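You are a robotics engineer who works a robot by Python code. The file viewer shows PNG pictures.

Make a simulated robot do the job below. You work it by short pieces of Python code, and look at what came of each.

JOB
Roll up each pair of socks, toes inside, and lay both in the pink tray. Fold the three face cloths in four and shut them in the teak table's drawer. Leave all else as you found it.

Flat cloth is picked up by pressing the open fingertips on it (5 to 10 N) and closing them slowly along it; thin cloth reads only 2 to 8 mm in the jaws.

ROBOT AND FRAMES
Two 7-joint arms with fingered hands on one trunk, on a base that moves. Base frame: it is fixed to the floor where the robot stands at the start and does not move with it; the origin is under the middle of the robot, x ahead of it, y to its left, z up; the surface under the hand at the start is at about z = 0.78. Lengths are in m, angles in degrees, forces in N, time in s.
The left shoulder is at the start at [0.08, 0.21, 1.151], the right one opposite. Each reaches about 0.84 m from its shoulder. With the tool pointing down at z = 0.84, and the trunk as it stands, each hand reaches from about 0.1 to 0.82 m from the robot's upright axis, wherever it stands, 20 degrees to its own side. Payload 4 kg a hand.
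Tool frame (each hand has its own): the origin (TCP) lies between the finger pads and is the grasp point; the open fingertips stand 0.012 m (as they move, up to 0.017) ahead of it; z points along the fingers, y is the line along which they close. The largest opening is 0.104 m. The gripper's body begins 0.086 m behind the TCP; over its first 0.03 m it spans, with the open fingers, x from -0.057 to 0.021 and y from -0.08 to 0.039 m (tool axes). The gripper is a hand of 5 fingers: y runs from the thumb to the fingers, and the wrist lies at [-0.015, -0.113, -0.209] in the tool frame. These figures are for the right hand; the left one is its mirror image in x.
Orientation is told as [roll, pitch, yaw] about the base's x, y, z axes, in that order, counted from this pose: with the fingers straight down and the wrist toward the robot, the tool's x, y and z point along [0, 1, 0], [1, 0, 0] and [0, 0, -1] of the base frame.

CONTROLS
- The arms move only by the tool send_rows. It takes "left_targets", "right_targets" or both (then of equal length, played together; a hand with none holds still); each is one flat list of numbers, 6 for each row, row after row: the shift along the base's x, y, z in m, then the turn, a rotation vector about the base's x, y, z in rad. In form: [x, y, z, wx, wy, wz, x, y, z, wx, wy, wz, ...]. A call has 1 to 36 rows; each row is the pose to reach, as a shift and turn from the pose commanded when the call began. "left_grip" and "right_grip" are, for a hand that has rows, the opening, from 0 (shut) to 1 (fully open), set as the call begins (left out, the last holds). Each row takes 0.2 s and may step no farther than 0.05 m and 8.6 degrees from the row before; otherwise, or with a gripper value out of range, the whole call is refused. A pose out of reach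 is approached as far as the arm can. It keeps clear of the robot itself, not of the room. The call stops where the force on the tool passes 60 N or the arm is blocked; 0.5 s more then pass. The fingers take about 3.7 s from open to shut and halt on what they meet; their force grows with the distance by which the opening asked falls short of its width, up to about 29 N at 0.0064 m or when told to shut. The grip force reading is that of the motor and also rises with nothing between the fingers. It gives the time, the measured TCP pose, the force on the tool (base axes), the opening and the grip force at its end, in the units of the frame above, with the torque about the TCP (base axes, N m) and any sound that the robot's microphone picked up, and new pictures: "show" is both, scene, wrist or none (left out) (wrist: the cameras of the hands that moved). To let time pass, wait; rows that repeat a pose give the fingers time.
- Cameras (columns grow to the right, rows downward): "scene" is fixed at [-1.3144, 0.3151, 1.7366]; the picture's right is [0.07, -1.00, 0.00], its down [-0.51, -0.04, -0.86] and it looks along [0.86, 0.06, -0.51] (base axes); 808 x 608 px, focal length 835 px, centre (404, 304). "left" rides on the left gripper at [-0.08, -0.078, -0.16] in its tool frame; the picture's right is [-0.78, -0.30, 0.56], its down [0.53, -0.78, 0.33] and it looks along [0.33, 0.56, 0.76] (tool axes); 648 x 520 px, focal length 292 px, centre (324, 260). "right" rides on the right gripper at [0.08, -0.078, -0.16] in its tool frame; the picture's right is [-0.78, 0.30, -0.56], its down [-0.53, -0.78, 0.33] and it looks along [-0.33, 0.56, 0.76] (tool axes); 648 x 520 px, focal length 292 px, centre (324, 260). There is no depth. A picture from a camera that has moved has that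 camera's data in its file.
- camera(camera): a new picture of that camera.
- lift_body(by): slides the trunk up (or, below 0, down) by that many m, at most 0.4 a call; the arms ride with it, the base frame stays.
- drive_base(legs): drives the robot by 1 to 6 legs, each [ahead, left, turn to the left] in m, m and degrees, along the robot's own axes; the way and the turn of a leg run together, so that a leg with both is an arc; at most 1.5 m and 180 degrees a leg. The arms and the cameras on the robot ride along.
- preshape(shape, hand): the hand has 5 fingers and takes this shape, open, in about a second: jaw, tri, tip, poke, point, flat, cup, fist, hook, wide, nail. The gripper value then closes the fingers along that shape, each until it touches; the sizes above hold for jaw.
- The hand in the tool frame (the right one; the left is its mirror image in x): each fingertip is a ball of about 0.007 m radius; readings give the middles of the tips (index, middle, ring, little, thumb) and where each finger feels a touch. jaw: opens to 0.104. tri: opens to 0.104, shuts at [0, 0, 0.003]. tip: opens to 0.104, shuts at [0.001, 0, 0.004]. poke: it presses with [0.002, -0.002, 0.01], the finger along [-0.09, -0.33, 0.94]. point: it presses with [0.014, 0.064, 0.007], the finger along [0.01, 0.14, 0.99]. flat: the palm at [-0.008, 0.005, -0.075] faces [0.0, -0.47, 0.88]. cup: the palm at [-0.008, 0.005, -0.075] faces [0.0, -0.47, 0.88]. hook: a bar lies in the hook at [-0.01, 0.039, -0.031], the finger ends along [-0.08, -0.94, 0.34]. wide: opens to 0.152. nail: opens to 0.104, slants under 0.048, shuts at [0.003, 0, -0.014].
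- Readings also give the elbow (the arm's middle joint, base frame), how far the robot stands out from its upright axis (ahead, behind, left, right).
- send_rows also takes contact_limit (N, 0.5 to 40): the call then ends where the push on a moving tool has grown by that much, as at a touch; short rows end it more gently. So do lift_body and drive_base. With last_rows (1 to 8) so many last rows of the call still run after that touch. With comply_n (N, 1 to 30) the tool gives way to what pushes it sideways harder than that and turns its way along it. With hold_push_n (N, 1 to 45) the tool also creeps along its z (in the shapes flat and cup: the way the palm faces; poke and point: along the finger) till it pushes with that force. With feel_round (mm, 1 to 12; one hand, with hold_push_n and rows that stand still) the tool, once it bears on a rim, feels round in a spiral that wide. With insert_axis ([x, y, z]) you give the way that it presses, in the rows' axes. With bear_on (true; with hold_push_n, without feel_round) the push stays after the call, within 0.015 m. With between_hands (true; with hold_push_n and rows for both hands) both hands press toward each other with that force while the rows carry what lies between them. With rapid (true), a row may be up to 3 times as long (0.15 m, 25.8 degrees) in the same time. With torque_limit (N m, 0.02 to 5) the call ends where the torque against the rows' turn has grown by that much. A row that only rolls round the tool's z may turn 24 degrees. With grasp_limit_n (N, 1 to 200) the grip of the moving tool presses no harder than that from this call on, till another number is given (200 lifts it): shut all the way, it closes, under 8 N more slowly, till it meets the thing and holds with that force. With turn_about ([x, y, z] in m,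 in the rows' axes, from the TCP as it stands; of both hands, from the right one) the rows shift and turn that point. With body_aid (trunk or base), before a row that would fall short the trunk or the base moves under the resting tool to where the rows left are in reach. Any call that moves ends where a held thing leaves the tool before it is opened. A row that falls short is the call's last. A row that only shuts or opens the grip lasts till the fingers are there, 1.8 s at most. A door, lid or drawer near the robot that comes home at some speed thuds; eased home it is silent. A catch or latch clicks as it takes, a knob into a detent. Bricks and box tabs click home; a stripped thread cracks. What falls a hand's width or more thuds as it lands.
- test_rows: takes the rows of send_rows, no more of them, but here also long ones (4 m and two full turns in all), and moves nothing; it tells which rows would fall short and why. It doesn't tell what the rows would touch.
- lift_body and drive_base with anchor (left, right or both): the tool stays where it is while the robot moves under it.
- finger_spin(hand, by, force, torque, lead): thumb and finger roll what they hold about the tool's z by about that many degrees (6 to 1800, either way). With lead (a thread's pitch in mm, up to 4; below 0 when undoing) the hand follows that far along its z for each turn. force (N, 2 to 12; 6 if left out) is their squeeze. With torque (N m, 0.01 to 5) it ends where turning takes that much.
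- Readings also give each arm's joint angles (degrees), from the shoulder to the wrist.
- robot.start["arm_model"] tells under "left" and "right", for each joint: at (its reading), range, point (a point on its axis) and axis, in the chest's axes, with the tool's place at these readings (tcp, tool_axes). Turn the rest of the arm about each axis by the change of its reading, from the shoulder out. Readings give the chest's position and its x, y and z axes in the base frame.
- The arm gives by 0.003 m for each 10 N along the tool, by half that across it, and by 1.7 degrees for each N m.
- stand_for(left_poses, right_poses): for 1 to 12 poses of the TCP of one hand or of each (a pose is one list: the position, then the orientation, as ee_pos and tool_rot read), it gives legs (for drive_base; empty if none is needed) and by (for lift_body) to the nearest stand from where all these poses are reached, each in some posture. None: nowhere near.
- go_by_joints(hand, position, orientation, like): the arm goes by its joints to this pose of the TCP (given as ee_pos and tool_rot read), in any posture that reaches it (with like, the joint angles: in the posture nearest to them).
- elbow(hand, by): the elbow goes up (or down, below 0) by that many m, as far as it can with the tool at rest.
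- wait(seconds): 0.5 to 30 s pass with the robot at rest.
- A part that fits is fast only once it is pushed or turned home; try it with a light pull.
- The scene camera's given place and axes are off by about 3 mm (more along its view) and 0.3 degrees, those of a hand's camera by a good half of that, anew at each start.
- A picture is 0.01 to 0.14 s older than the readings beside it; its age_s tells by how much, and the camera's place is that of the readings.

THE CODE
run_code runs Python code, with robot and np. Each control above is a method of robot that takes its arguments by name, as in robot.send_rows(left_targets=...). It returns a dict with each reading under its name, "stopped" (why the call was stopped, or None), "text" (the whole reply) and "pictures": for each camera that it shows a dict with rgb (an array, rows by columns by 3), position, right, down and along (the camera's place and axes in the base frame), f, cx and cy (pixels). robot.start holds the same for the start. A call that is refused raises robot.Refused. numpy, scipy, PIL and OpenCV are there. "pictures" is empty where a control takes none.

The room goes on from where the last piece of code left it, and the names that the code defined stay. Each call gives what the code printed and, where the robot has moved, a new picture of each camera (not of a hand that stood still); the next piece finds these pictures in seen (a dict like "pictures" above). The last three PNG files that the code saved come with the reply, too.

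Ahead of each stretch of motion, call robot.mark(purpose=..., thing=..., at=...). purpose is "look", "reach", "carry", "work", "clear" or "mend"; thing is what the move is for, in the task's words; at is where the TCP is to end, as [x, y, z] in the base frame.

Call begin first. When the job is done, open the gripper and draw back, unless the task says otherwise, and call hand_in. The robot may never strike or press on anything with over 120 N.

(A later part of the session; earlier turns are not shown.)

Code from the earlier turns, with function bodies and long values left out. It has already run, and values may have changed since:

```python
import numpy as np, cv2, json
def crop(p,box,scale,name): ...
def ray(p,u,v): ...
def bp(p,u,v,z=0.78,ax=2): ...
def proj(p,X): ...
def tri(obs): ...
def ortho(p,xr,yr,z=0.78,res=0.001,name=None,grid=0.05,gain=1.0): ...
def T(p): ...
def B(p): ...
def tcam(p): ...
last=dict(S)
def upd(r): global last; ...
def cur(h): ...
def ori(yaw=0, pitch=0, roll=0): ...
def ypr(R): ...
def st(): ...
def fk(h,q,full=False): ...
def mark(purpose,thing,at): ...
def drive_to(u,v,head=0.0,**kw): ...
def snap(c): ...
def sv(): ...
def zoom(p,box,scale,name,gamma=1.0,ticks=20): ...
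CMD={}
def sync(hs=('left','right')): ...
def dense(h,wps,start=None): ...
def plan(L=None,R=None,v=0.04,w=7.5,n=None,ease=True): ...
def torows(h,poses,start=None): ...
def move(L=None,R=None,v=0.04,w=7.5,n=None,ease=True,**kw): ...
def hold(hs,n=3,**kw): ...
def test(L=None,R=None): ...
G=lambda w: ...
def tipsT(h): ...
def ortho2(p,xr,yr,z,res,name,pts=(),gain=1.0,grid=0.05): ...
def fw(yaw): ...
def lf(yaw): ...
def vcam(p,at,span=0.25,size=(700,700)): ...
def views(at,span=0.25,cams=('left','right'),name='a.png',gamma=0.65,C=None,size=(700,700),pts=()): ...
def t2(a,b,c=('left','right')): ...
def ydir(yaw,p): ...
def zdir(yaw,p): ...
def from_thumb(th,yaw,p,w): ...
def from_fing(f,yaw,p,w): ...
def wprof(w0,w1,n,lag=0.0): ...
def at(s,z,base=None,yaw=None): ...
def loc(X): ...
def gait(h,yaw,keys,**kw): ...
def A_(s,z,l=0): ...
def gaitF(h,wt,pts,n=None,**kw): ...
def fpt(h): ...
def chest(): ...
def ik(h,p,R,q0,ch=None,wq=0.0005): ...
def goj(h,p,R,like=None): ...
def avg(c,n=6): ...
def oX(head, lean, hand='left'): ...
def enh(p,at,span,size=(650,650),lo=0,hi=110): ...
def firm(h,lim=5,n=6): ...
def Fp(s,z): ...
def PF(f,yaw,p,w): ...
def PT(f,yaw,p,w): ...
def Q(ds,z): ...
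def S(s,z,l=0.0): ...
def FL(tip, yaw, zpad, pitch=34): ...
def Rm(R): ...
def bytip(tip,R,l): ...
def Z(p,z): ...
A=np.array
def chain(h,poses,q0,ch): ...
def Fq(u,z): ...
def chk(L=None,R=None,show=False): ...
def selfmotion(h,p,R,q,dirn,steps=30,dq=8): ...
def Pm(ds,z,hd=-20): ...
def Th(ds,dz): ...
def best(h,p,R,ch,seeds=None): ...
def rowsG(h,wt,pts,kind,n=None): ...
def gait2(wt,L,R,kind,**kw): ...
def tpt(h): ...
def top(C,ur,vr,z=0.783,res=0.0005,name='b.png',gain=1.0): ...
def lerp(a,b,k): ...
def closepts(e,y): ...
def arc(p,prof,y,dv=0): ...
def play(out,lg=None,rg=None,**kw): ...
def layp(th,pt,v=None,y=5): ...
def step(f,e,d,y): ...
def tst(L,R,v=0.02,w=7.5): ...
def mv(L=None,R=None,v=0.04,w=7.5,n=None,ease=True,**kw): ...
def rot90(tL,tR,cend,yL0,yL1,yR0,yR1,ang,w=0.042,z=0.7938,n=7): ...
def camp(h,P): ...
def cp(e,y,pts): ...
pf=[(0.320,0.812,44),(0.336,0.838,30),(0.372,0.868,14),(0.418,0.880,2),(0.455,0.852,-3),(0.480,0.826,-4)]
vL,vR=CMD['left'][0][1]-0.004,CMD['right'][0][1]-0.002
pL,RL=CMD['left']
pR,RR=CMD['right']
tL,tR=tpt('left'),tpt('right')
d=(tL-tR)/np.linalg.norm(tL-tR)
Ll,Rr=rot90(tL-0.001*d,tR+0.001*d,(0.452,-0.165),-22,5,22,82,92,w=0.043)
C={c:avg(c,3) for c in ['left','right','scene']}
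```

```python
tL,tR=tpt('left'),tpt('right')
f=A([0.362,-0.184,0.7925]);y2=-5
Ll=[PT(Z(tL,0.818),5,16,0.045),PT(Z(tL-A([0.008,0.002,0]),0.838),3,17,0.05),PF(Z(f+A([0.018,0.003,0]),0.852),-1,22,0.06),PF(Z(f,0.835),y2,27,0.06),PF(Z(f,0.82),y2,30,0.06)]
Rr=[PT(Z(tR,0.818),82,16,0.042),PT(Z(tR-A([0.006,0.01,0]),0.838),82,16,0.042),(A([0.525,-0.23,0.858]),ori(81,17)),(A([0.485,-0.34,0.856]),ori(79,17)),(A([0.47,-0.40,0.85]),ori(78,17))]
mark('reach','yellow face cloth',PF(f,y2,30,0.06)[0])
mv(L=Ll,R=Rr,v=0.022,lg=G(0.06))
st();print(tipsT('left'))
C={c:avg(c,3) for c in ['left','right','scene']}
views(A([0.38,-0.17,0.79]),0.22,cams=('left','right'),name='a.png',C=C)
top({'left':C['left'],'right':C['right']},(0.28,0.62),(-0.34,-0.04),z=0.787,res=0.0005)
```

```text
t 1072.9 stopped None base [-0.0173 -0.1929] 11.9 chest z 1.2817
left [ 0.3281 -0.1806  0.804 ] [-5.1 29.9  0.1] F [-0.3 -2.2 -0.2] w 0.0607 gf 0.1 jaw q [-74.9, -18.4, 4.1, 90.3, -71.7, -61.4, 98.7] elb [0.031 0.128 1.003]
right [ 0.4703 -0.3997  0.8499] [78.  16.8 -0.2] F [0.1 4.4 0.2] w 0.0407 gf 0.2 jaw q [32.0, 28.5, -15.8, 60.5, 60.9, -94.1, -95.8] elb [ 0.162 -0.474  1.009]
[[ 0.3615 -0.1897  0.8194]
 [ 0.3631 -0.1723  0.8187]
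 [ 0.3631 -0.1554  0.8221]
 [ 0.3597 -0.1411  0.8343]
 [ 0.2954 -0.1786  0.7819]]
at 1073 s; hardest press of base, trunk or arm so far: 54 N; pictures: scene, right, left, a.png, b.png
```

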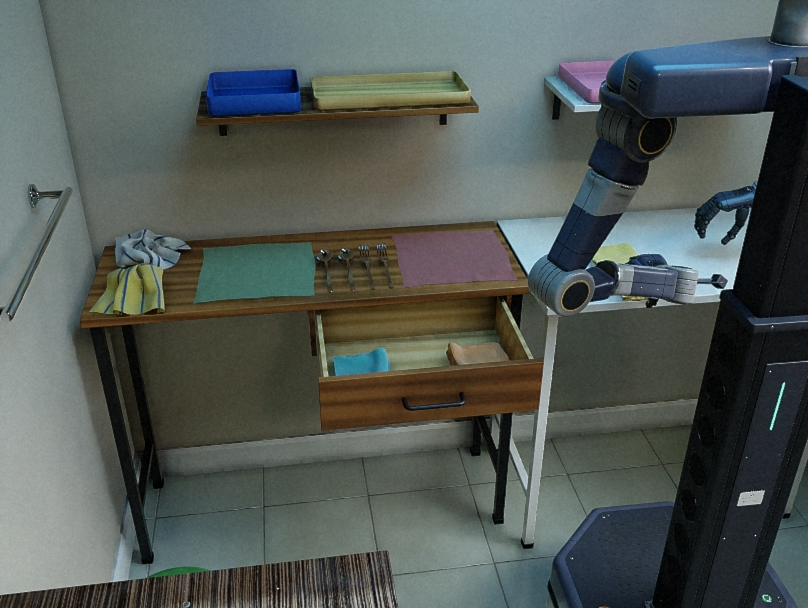

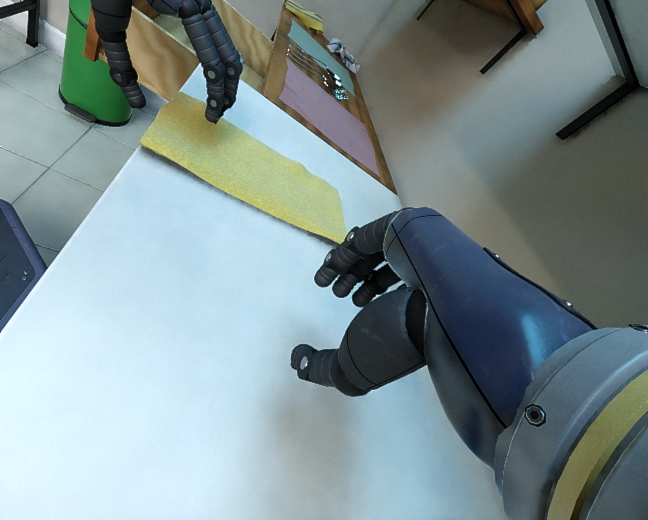

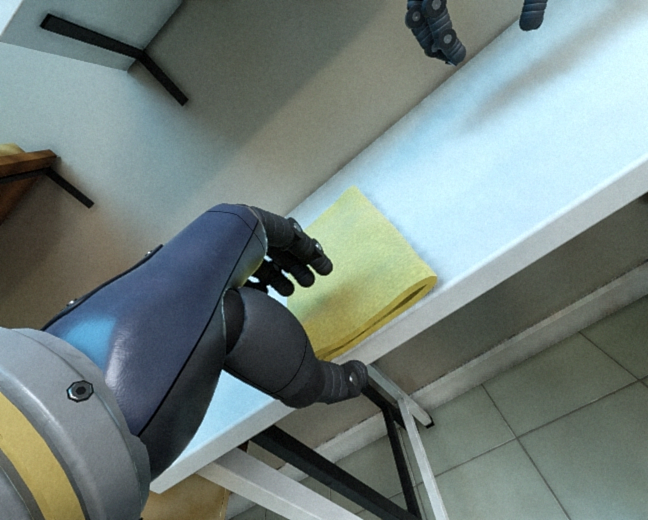

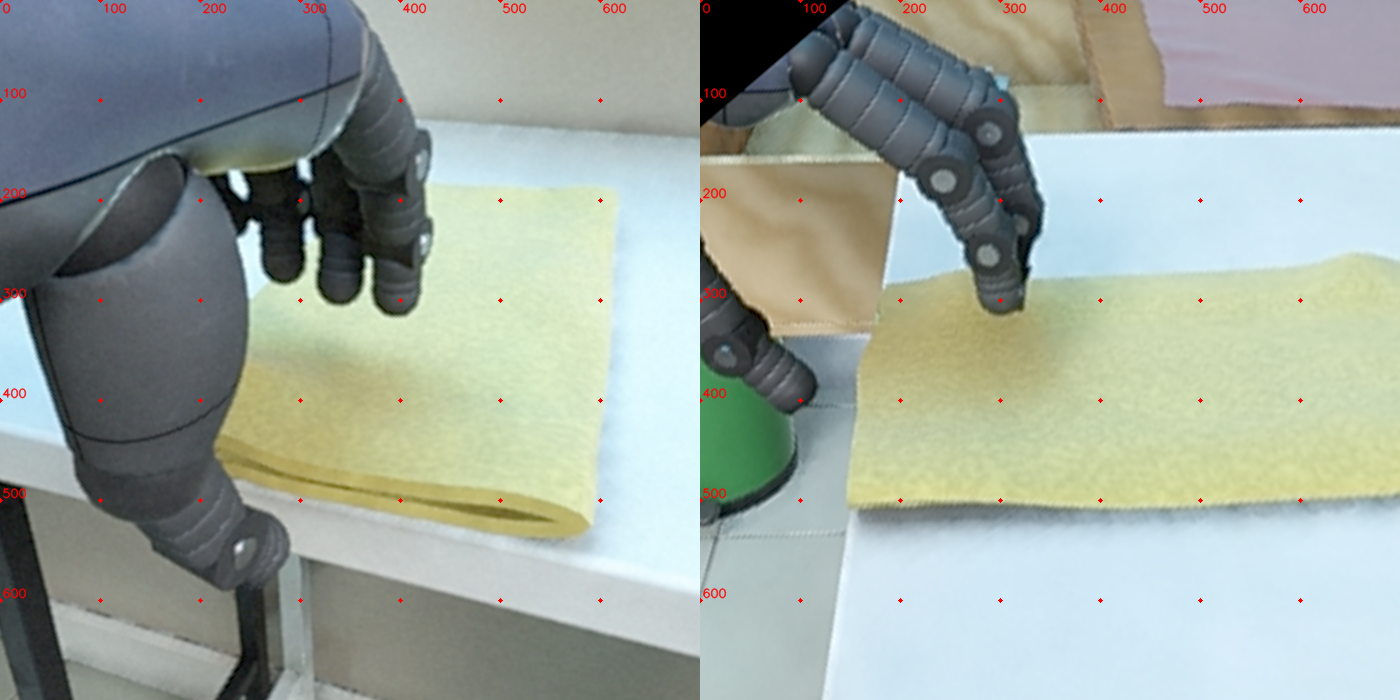

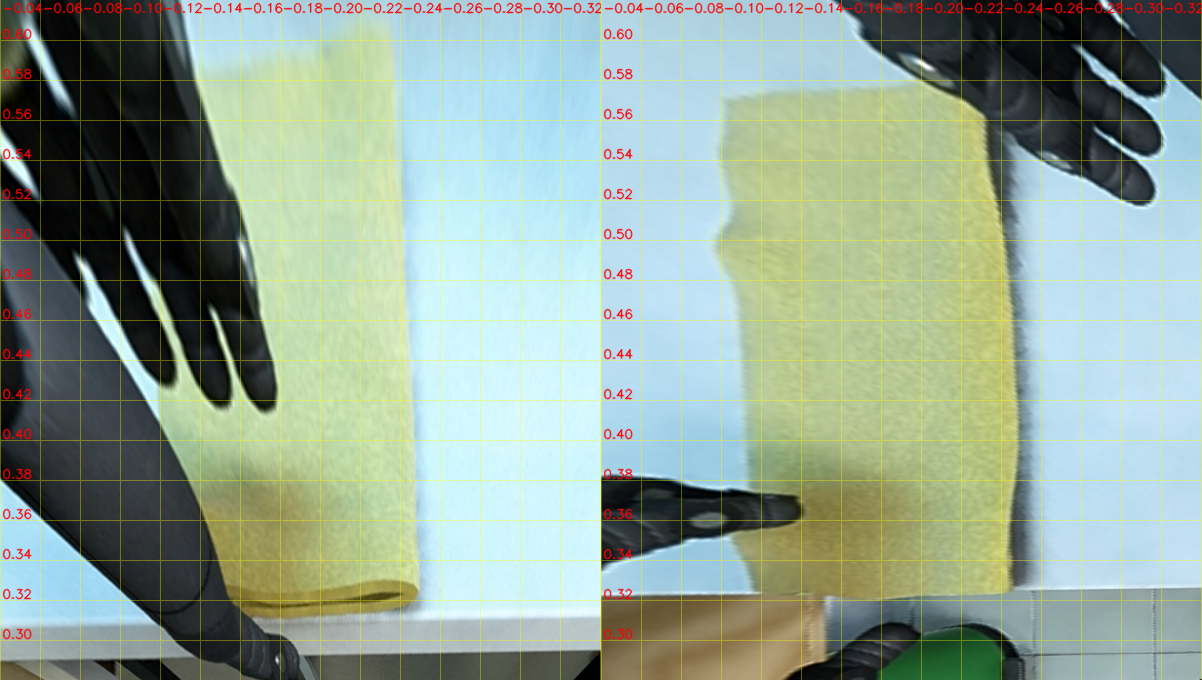

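```python
f=A([0.355,-0.184,0.7922]);e=A([0.3238,-0.181,0.7922])
mv(L=[PF(Z(f,0.803),y2,30,0.06),PF(f,y2,30,0.06)],v=0.012)
print(T(last['left_wrist_force']))
mark('work','yellow face cloth',PF(e,-6,52,0.06)[0])
mv(L=[PF(lerp(f,e,0.5),-5.5,40,0.06),PF(e,-6,52,0.06)],v=0.01,w=5)
st();print(tipsT('left'))
upd(robot.wait(seconds=0.5)) if False else None
C={c:avg(c,3) for c in ['left','right']}
views(A([0.315,-0.185,0.78]),0.2,cams=('left','right'),name='a.png',C=C)
top({'right':C['right']},(0.26,0.60),(-0.32,-0.04),z=0.787,res=0.0005)
```

```text
[-1.0584 -2.0198  3.3   ]
t 1075.9 stopped None base [-0.0173 -0.1929] 11.9 chest z 1.2818
left [ 0.2978 -0.1782  0.7659] [-5.9 52.2  0. ] F [-0.2 -1.4  5. ] w 0.0607 gf 0.0 jaw q [-80.3, -11.3, -5.3, 59.0, -97.0, -82.8, 132.5] elb [0.051 0.096 0.992]
right [ 0.4703 -0.3997  0.8499] [78.  16.8 -0.2] F [0.2 4.5 0.2] w 0.0407 gf 0.1 jaw q [32.0, 28.5, -15.8, 60.5, 60.9, -94.0, -95.8] elb [ 0.162 -0.474  1.009]
[[ 0.3227 -0.1869  0.7931]
 [ 0.3242 -0.1699  0.7929]
 [ 0.3239 -0.1525  0.795 ]
 [ 0.3165 -0.1378  0.8045]
 [ 0.2759 -0.1769  0.7331]]
at 1076 s; hardest press of base, trunk or arm so far: 54 N; pictures: scene, left, a.png, b.png
```

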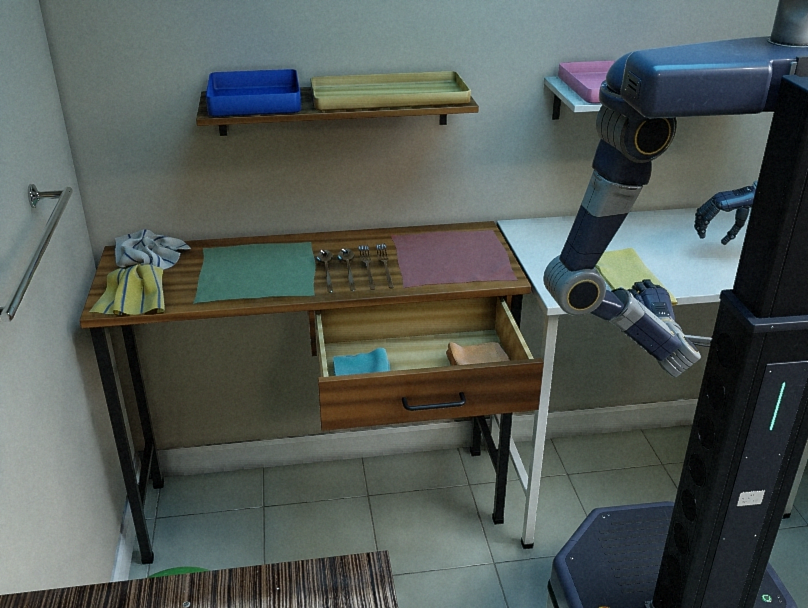

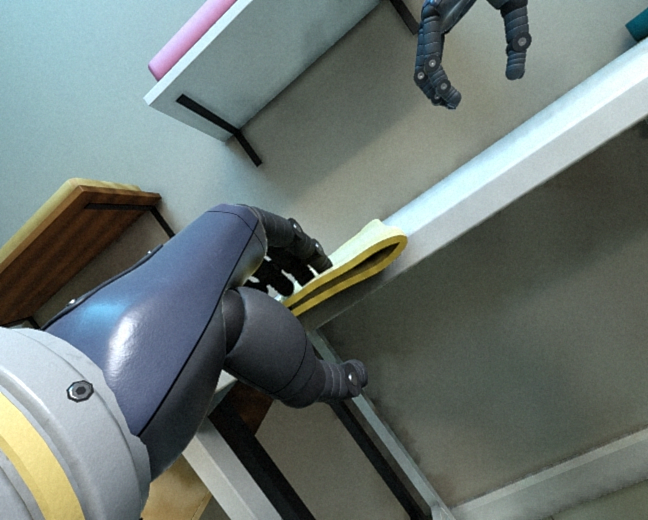

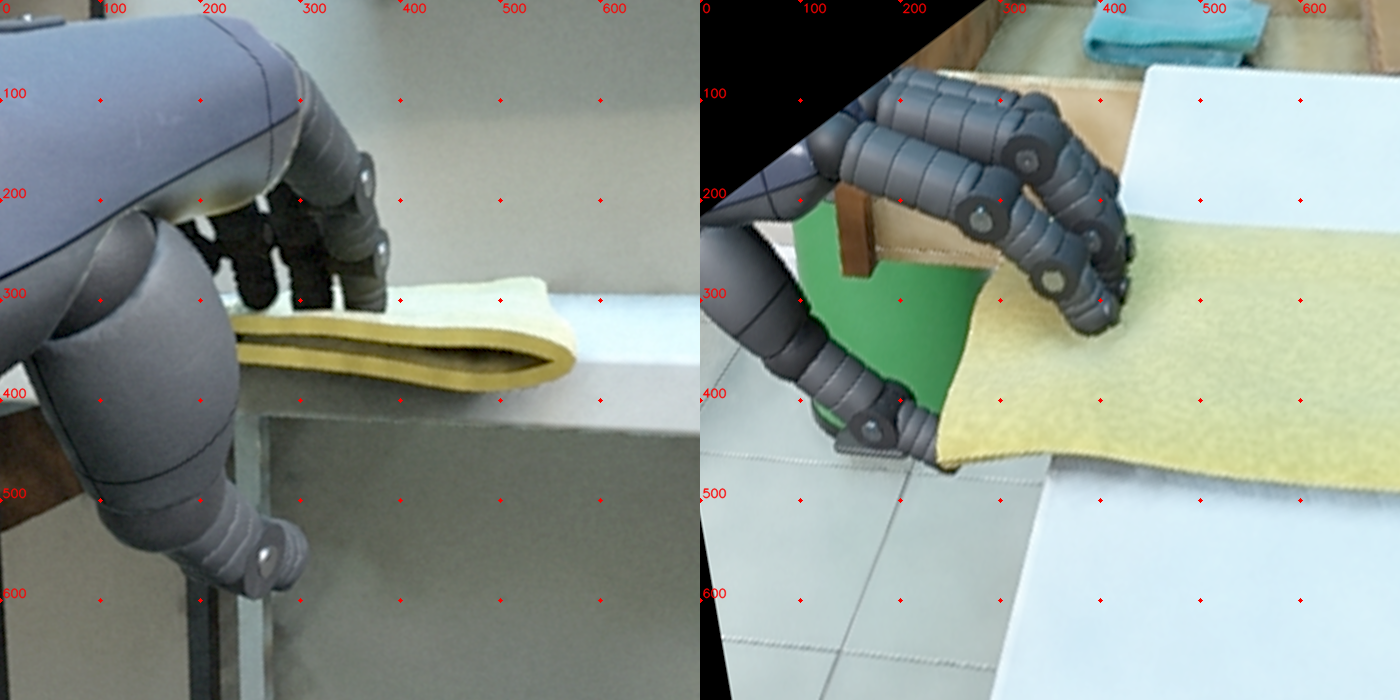

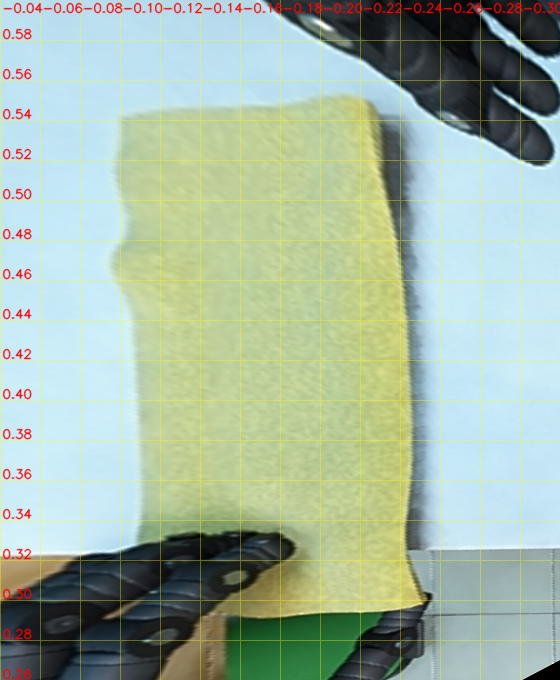

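```python
mark('reach','yellow face cloth',e)
gaitF('left',0.0,cp(e,-6,[(0,0,55),(0.5,0,58),(1,0,59),(2,0.0005,58),(3,0.002,56),(4.5,0.004,54)]),grasp_limit_n=12); firm('left',10)
st()
C={c:avg(c,3) for c in ['left','right']}
views(A([0.315,-0.185,0.79]),0.2,cams=('left','right'),name='a.png',C=C)
```

```text
left grip 12.0 0.0 [[-0.0074, 0.0049, 0.004], [0.0117, 0.0053, 0.005], [0.0263, 0.0013, 0.0015], [0.0431, 0.002, -0.0132], [-0.001, -0.0128, 0.004]]
t 1078.9 stopped None base [-0.0173 -0.1929] 11.9 chest z 1.2818
left [ 0.3118 -0.1793  0.7922] [-6.7 54.2  0.5] F [-0.9 -1.8  1.6] w 0.0 gf 12.0 jaw q [-79.3, -13.4, -2.8, 64.7, -100.3, -80.4, 129.3] elb [0.047 0.106 0.995]
right [ 0.4702 -0.3997  0.85  ] [78.  16.8 -0.2] F [0.2 4.5 0.1] w 0.0407 gf 0.0 jaw q [32.0, 28.5, -15.8, 60.5, 60.9, -94.1, -95.8] elb [ 0.162 -0.474  1.009]
at 1079 s; hardest press of base, trunk or arm so far: 54 N; pictures: scene, left, a.png
```

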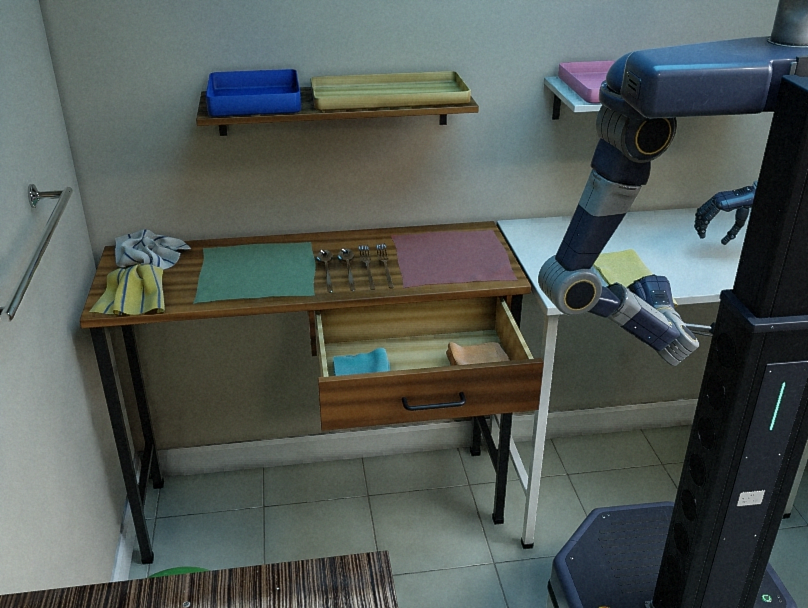

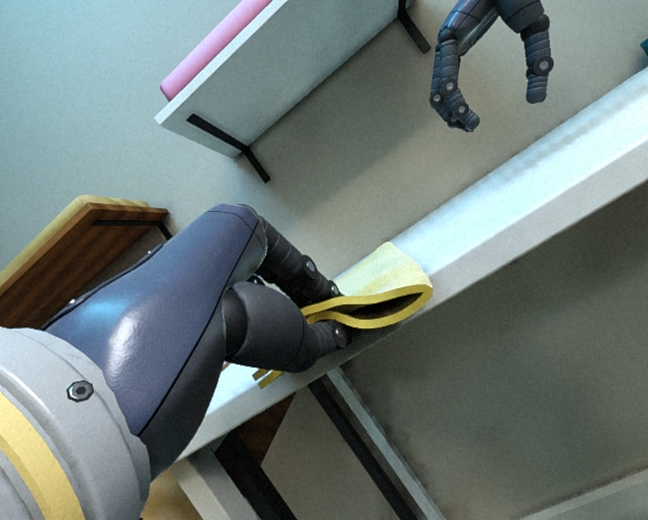

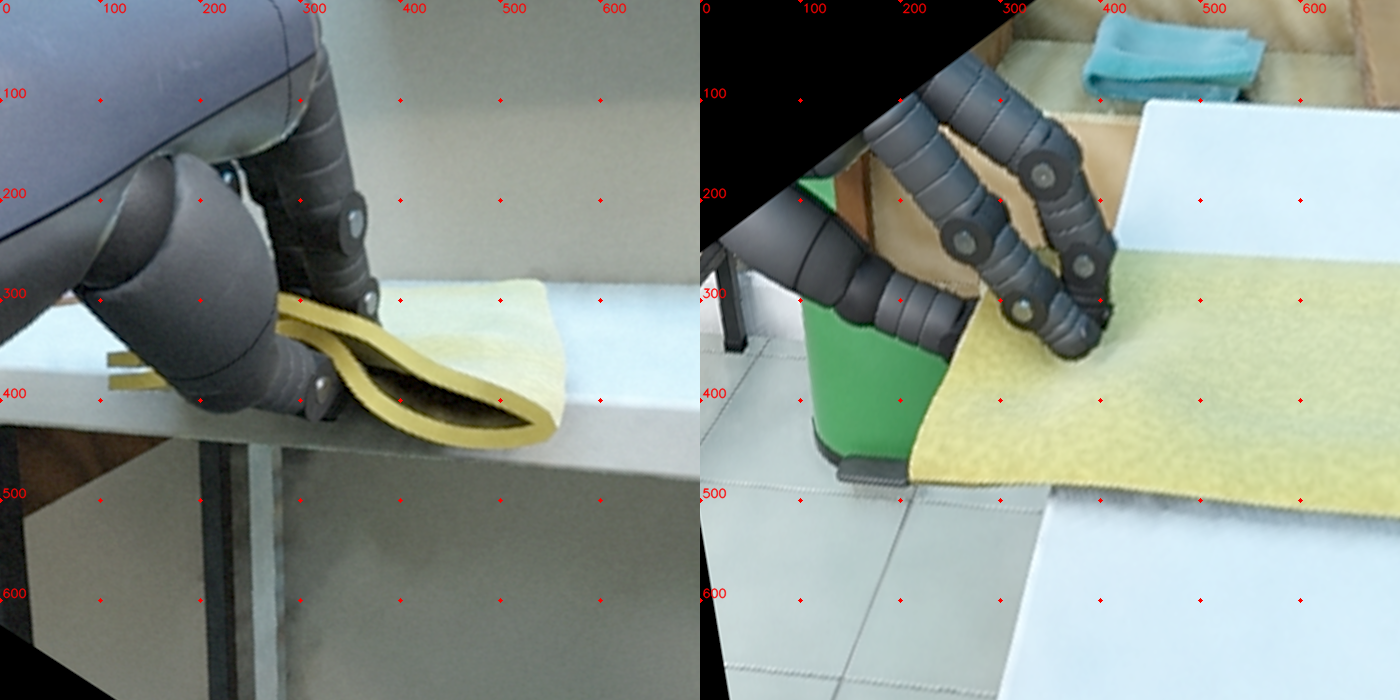

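```python
p=CMD['left'][0].copy()
pr2=[(0.008,0.812,44,0,-6),(0.024,0.838,30,0.1,-4),(0.06,0.870,14,0.3,-1),(0.11,0.886,0,0.5,2),(0.153,0.866,-10,0.75,4),(0.176,0.840,-16,0.9,6)]
Ll=[(A([p[0]+du,p[1]+0.009*k,z]),ori(y,pt)) for du,z,pt,k,y in pr2]
mark('work','yellow face cloth',Ll[-1][0])
mv(L=Ll,v=0.02)
st()
C={c:avg(c,3) for c in ['scene','left','right']}
views(A([0.47,-0.175,0.81]),0.2,cams=('left','right'),name='a.png',C=C)
top({'left':C['left'],'right':C['right']},(0.36,0.60),(-0.32,-0.04),z=0.787)
```

```text
t 1082.5 stopped None base [-0.0173 -0.1929] 11.9 chest z 1.281
left [ 0.4875 -0.1715  0.8391] [  6.1 -16.    0. ] F [ 1.9 -1.9  0.4] w 0.0 gf 12.1 jaw q [-44.7, 29.6, 30.0, 72.1, -22.5, -78.5, 22.8] elb [ 0.149 -0.083  1.012]
right [ 0.4705 -0.4008  0.8498] [78.  16.8 -0.2] F [0.3 4.3 0.3] w 0.0407 gf 0.0 jaw q [32.2, 28.4, -15.8, 60.8, 60.9, -94.3, -95.7] elb [ 0.162 -0.474  1.008]
at 1083 s; hardest press of base, trunk or arm so far: 54 N; pictures: scene, left, a.png, b.png
```

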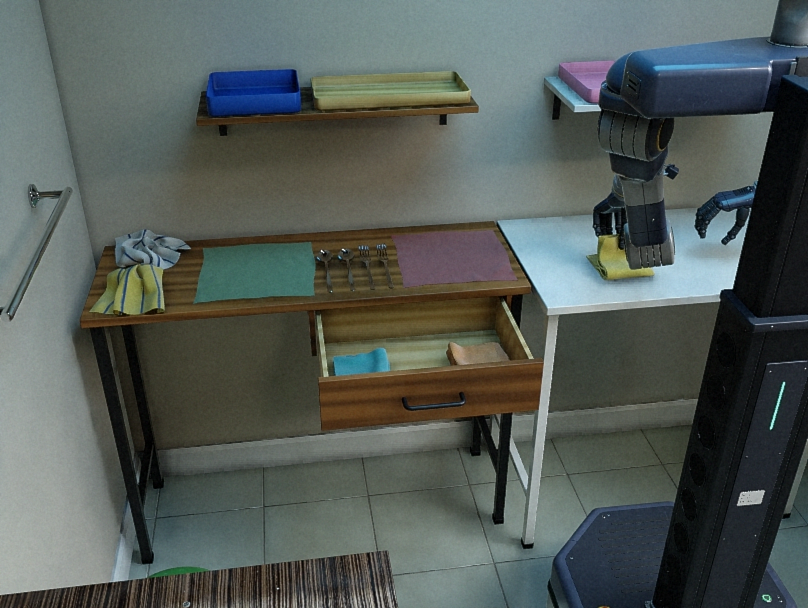

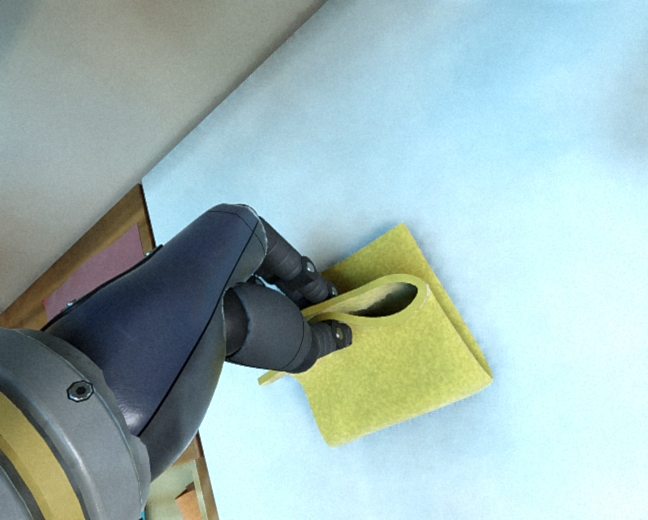

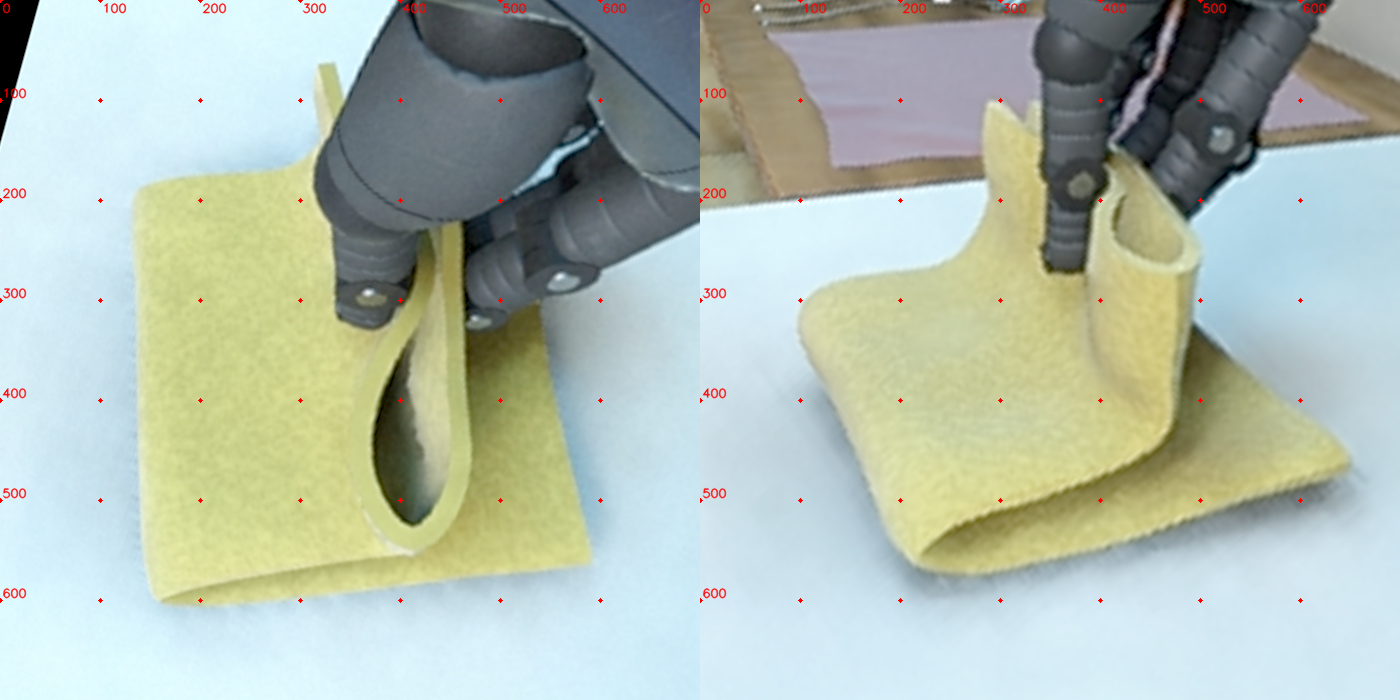

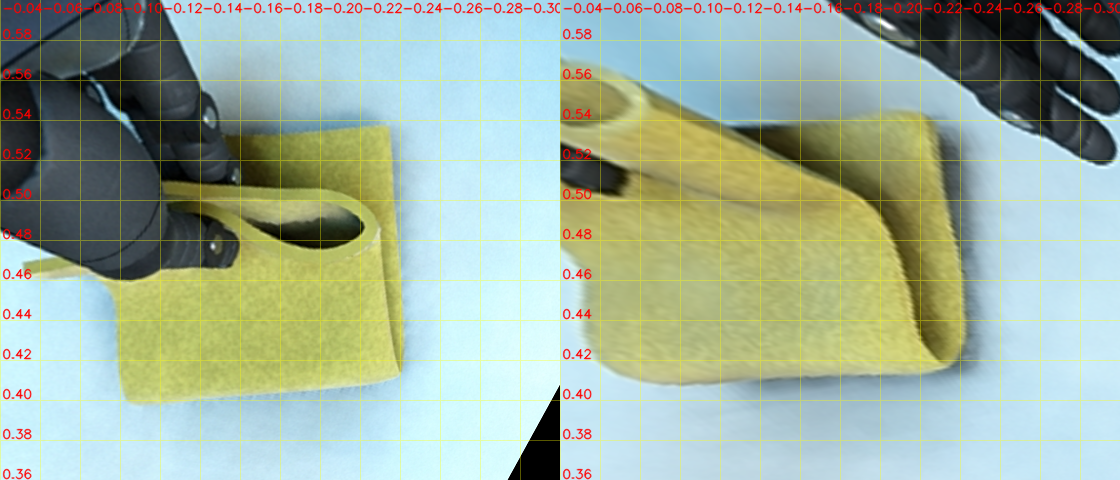

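```python
Ll=[(A([0.496,-0.171,0.823]),ori(6,-14)),(A([0.500,-0.170,0.809]),ori(6,-7))]
mv(L=Ll,v=0.012)
pL,RL=CMD['left']
mark('clear','yellow face cloth',pL+A([0.02,0,0]))
play({'left':[(pL+A([0.002*k,0,-0.001*k]),ori(6,-7+3*k)) for k in (1,2,3)]},lg=G(0.014),grasp_limit_n=200)
t=tpt('left');print(t,last['left_width'])
gait('left',6,[(0.042,[(Z(t,0.8022),9),(Z(t,0.8018),16)])])
st();print(tipsT('left'))
C={c:avg(c,3) for c in ['left','right']}
views(A([0.47,-0.175,0.80]),0.2,cams=('left','right'),name='a.png',C=C)
top({'left':C['left'],'right':C['right']},(0.36,0.60),(-0.32,-0.04),z=0.79)
```

```text
[ 0.49   -0.1717  0.8024] 0.0174
t 1087.0 stopped None base [-0.0173 -0.1929] 11.9 chest z 1.2811
left [ 0.5162 -0.169   0.8123] [ 5.8 15.9  0.2] F [-1.  -3.8  3.5] w 0.0458 gf 0.1 jaw q [-52.4, 12.8, 24.3, 74.2, -45.1, -46.2, 53.0] elb [ 0.085 -0.025  0.985]
right [ 0.4701 -0.4006  0.85  ] [78.  16.8 -0.2] F [0.5 4.3 0.2] w 0.0407 gf 0.1 jaw q [32.1, 28.5, -15.8, 60.6, 60.9, -94.2, -95.7] elb [ 0.162 -0.474  1.008]
[[ 0.5443 -0.1718  0.8156]
 [ 0.5428 -0.155   0.8165]
 [ 0.5403 -0.1379  0.8202]
 [ 0.5378 -0.1244  0.8328]
 [ 0.4844 -0.1726  0.8002]]
at 1087 s; hardest press of base, trunk or arm so far: 54 N; pictures: scene, left, a.png, b.png
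```

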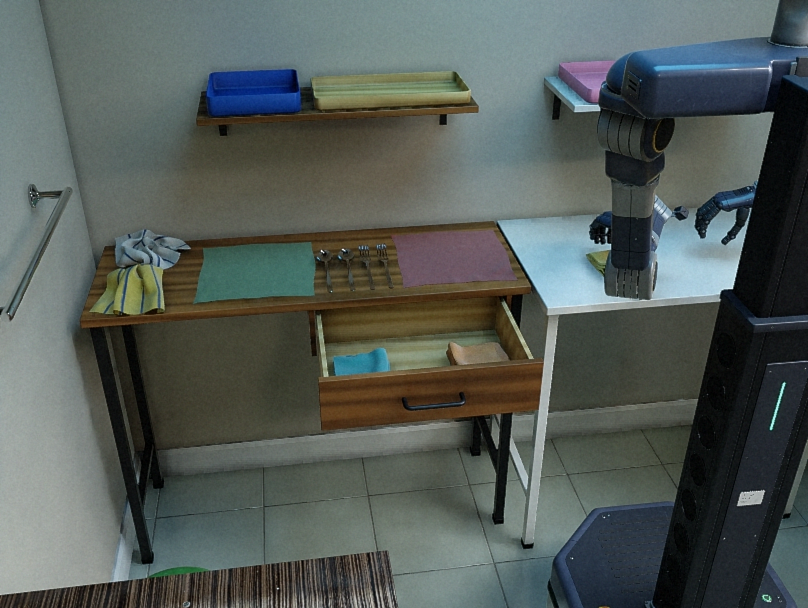

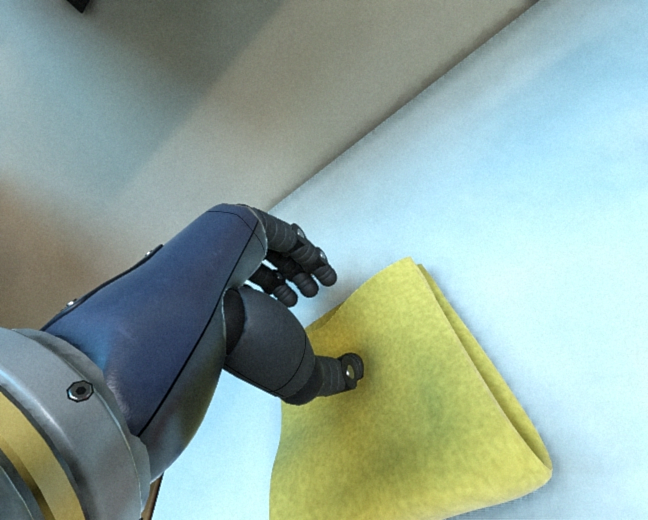

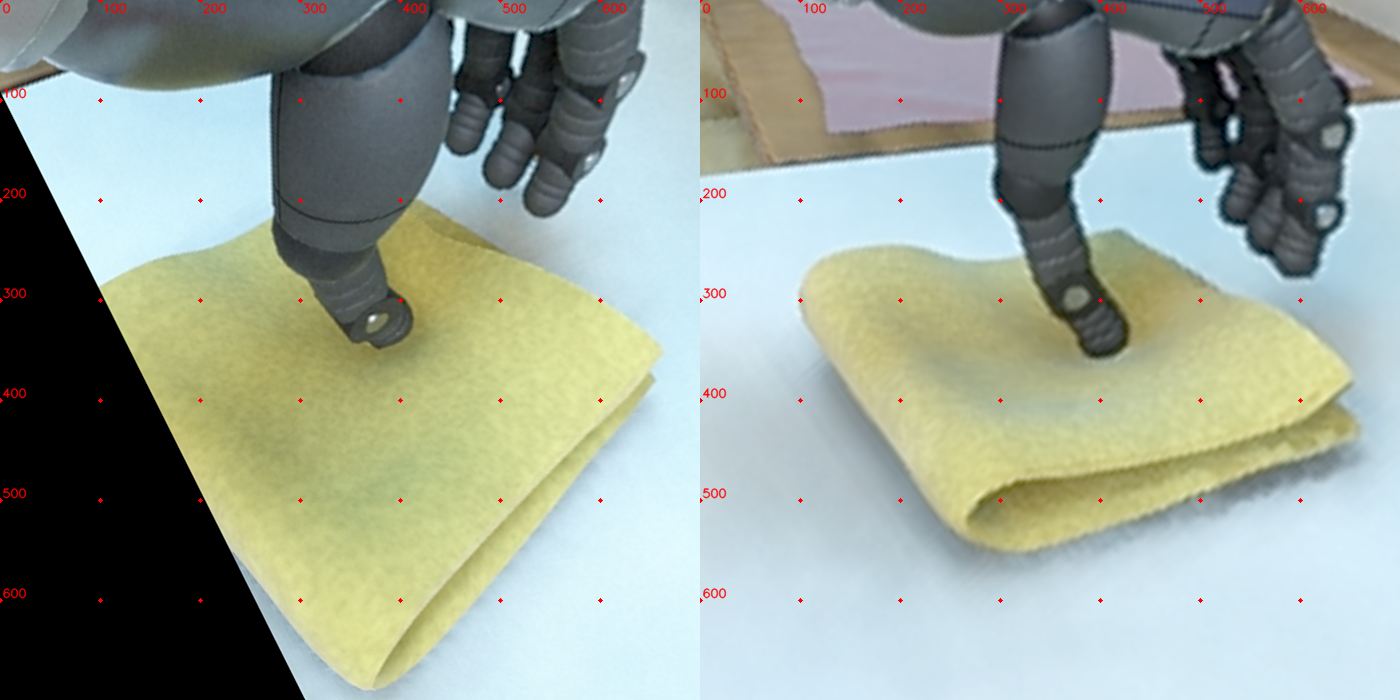

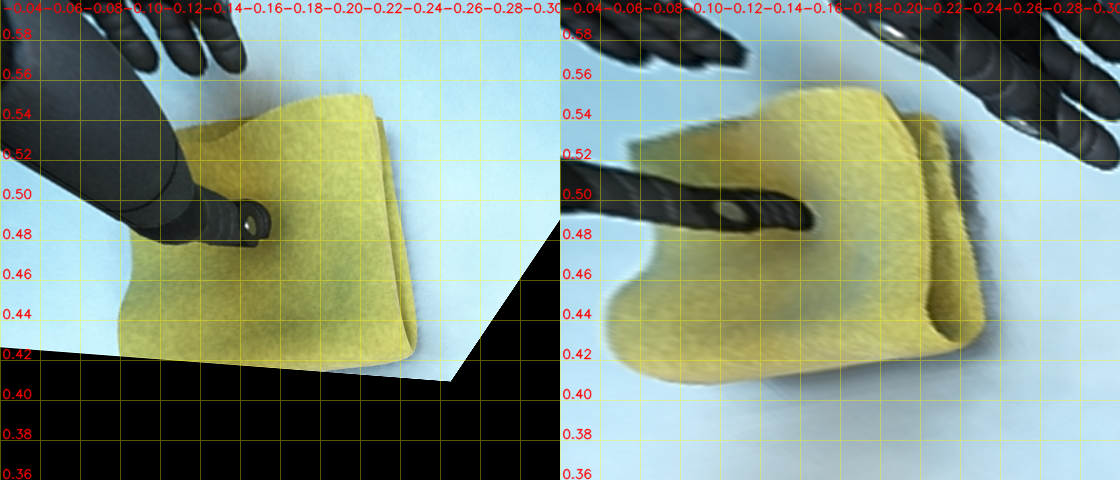

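```python
t=tpt('left')
f=A([0.445,-0.177,0.7993]);e=A([0.322,-0.179,0.7993])
Ll=[PT(Z(t,0.825),6,14,0.046),PT(Z(t-A([0.008,0,0]),0.846),5,10,0.05),PF(Z(f+A([0.03,0,0]),0.85),3,3,0.06),PF(Z(f,0.832),2,0,0.06)]
mark('reach','yellow face cloth',PF(f,2,0,0.06)[0])
mv(L=Ll,v=0.02,lg=G(0.06))
C={c:avg(c,3) for c in ['left','right']}
top({'left':C['left'],'right':C['right']},(0.36,0.60),(-0.32,-0.04),z=0.792)
print(tipsT('left'))
```

```text
[[ 0.4448 -0.1825  0.8309]
 [ 0.4435 -0.1659  0.8303]
 [ 0.4439 -0.1489  0.8341]
 [ 0.4452 -0.1344  0.8481]
 [ 0.3691 -0.179   0.8313]]
at 1090 s; hardest press of base, trunk or arm so far: 54 N; pictures: scene, left, b.png
```

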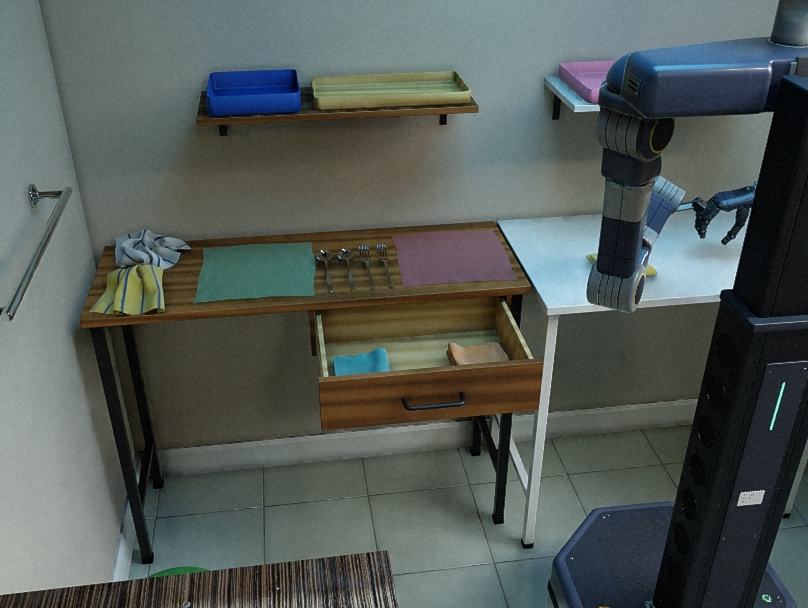

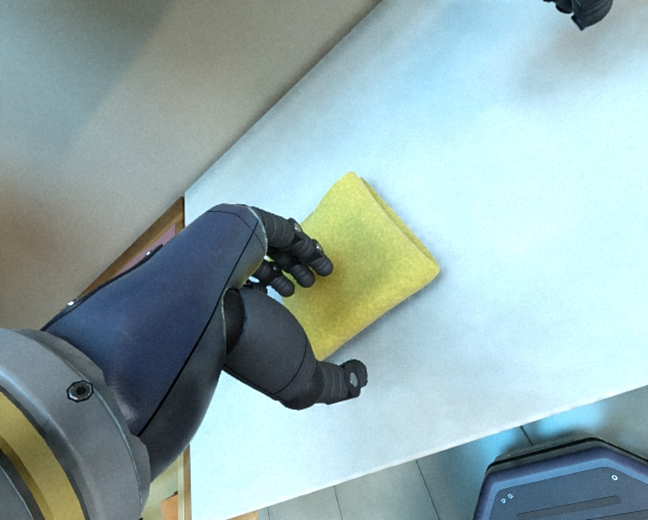

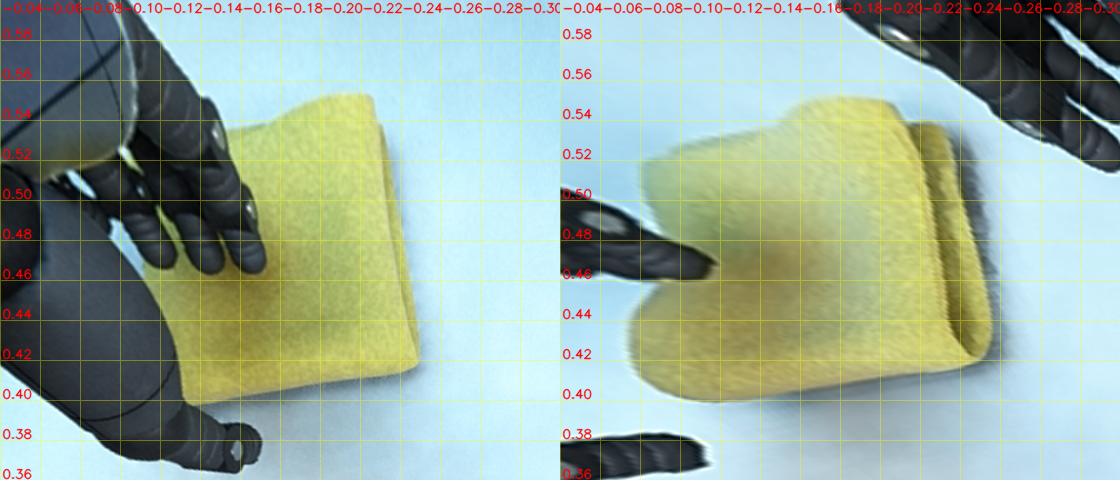

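```python
f=A([0.439,-0.182,0.7993]);e=A([0.322,-0.184,0.7993])
mv(L=[PF(Z(f,0.812),2,0,0.06),PF(f,2,0,0.06)],v=0.014)
print(T(last['left_wrist_force']))
Ll=[PF(A([u,-0.183,0.7993]),y,pt,0.06) for u,pt,y in [(0.418,1,1),(0.398,4,-1),(0.38,11,-2),(0.358,26,-4),(0.336,42,-5),(0.322,50,-5)]]
mark('work','yellow face cloth',Ll[-1][0])
mv(L=Ll,v=0.014,w=6)
st();print(tipsT('left'))
C={c:avg(c,3) for c in ['left','right']}
views(A([0.34,-0.185,0.79]),0.22,cams=('left','right'),name='a.png',C=C)
top({'right':C['right']},(0.25,0.50),(-0.32,-0.04),z=0.79)
```

```text
[ 0.9552 -0.3124  4.6   ]
t 1094.2 stopped None base [-0.0173 -0.1929] 11.9 chest z 1.2808
left [ 0.2949 -0.1802  0.7728] [-4.8 50.1 -0.3] F [ 0.8 -0.8  3.1] w 0.059 gf 0.0 jaw q [-78.6, -12.5, -6.7, 63.6, -95.0, -81.8, 129.1] elb [0.048 0.102 0.992]
right [ 0.4704 -0.4004  0.8499] [78.  16.8 -0.2] F [0.5 4.2 0.3] w 0.0407 gf 0.1 jaw q [32.1, 28.6, -15.8, 60.5, 60.9, -94.2, -95.7] elb [ 0.162 -0.474  1.008]
[[ 0.3205 -0.1902  0.798 ]
 [ 0.3224 -0.172   0.7979]
 [ 0.3217 -0.1541  0.8016]
 [ 0.3134 -0.1397  0.8115]
 [ 0.2726 -0.1783  0.7414]]
at 1094 s; hardest press of base, trunk or arm so far: 54 N; pictures: scene, left, a.png, b.png
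```

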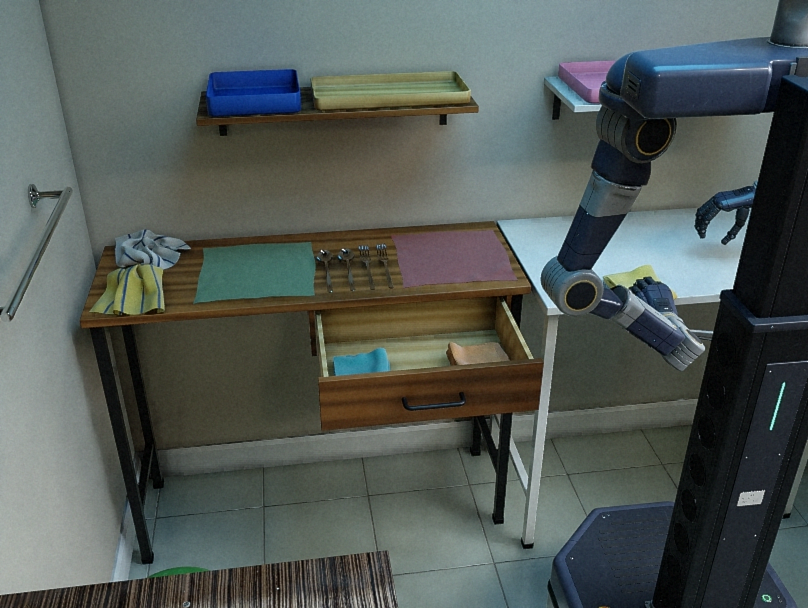

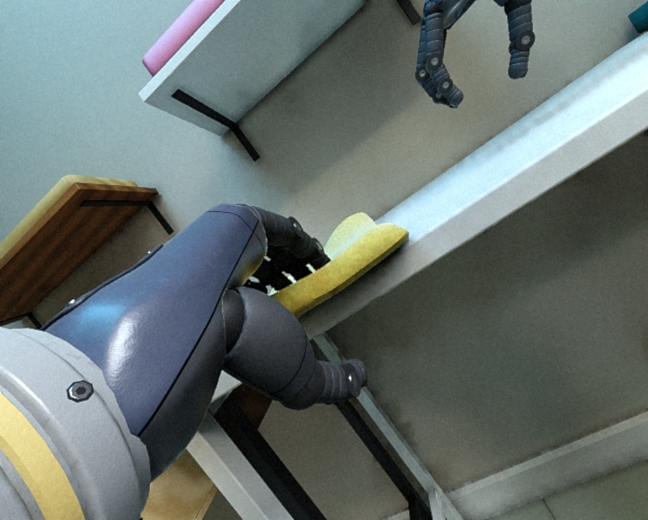

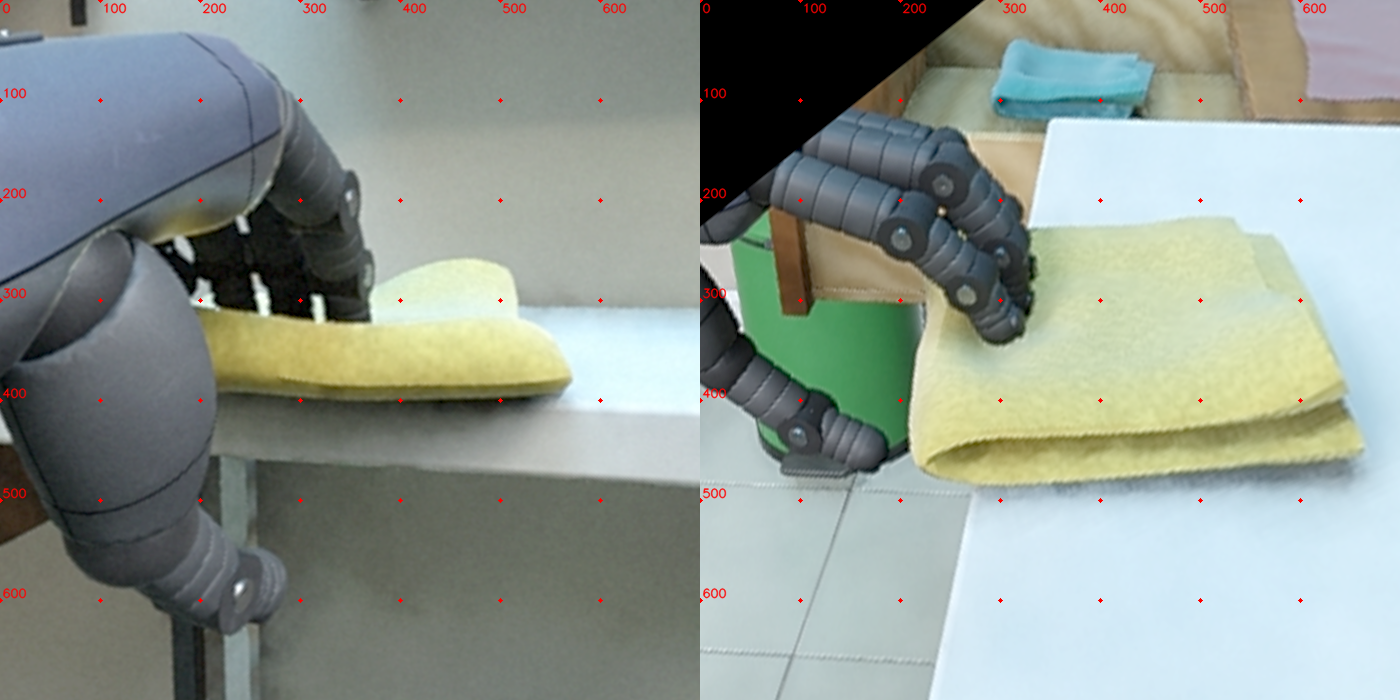

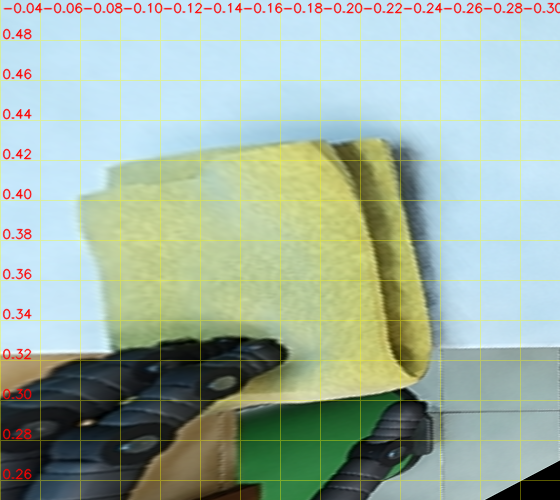

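```python
e=A([0.322,-0.183,0.7993])
mark('reach','yellow face cloth',e)
gaitF('left',0.0,cp(e,-5,[(1,0,52),(2.5,0,54),(4,0.001,55),(5,0.003,55)]),grasp_limit_n=12); firm('left',10)
C={c:avg(c,3) for c in ['left','right']}
views(A([0.32,-0.185,0.795]),0.2,cams=('left','right'),name='a.png',C=C);st()
```

```text
left grip 11.9 0.0 [[-0.0063, 0.0069, 0.0044], [0.0113, 0.0073, 0.0054], [0.0268, 0.0019, 0.0014], [0.0424, 0.002, -0.0117], [-0.0018, -0.0159, 0.004]]
t 1097.0 stopped None base [-0.0173 -0.1929] 11.9 chest z 1.2808
left [ 0.3095 -0.1813  0.7983] [-5.2 55.3  0.2] F [-2.2 -1.5  1.5] w 0.0 gf 11.9 jaw q [-78.3, -12.7, -4.4, 64.9, -100.1, -82.6, 128.5] elb [0.046 0.102 0.993]
right [ 0.4705 -0.4004  0.8499] [78.  16.8 -0.2] F [0.4 4.3 0.3] w 0.0407 gf 0.2 jaw q [32.1, 28.6, -15.8, 60.5, 60.9, -94.2, -95.7] elb [ 0.162 -0.474  1.008]
at 1097 s; hardest press of base, trunk or arm so far: 54 N; pictures: scene, left, a.png
```

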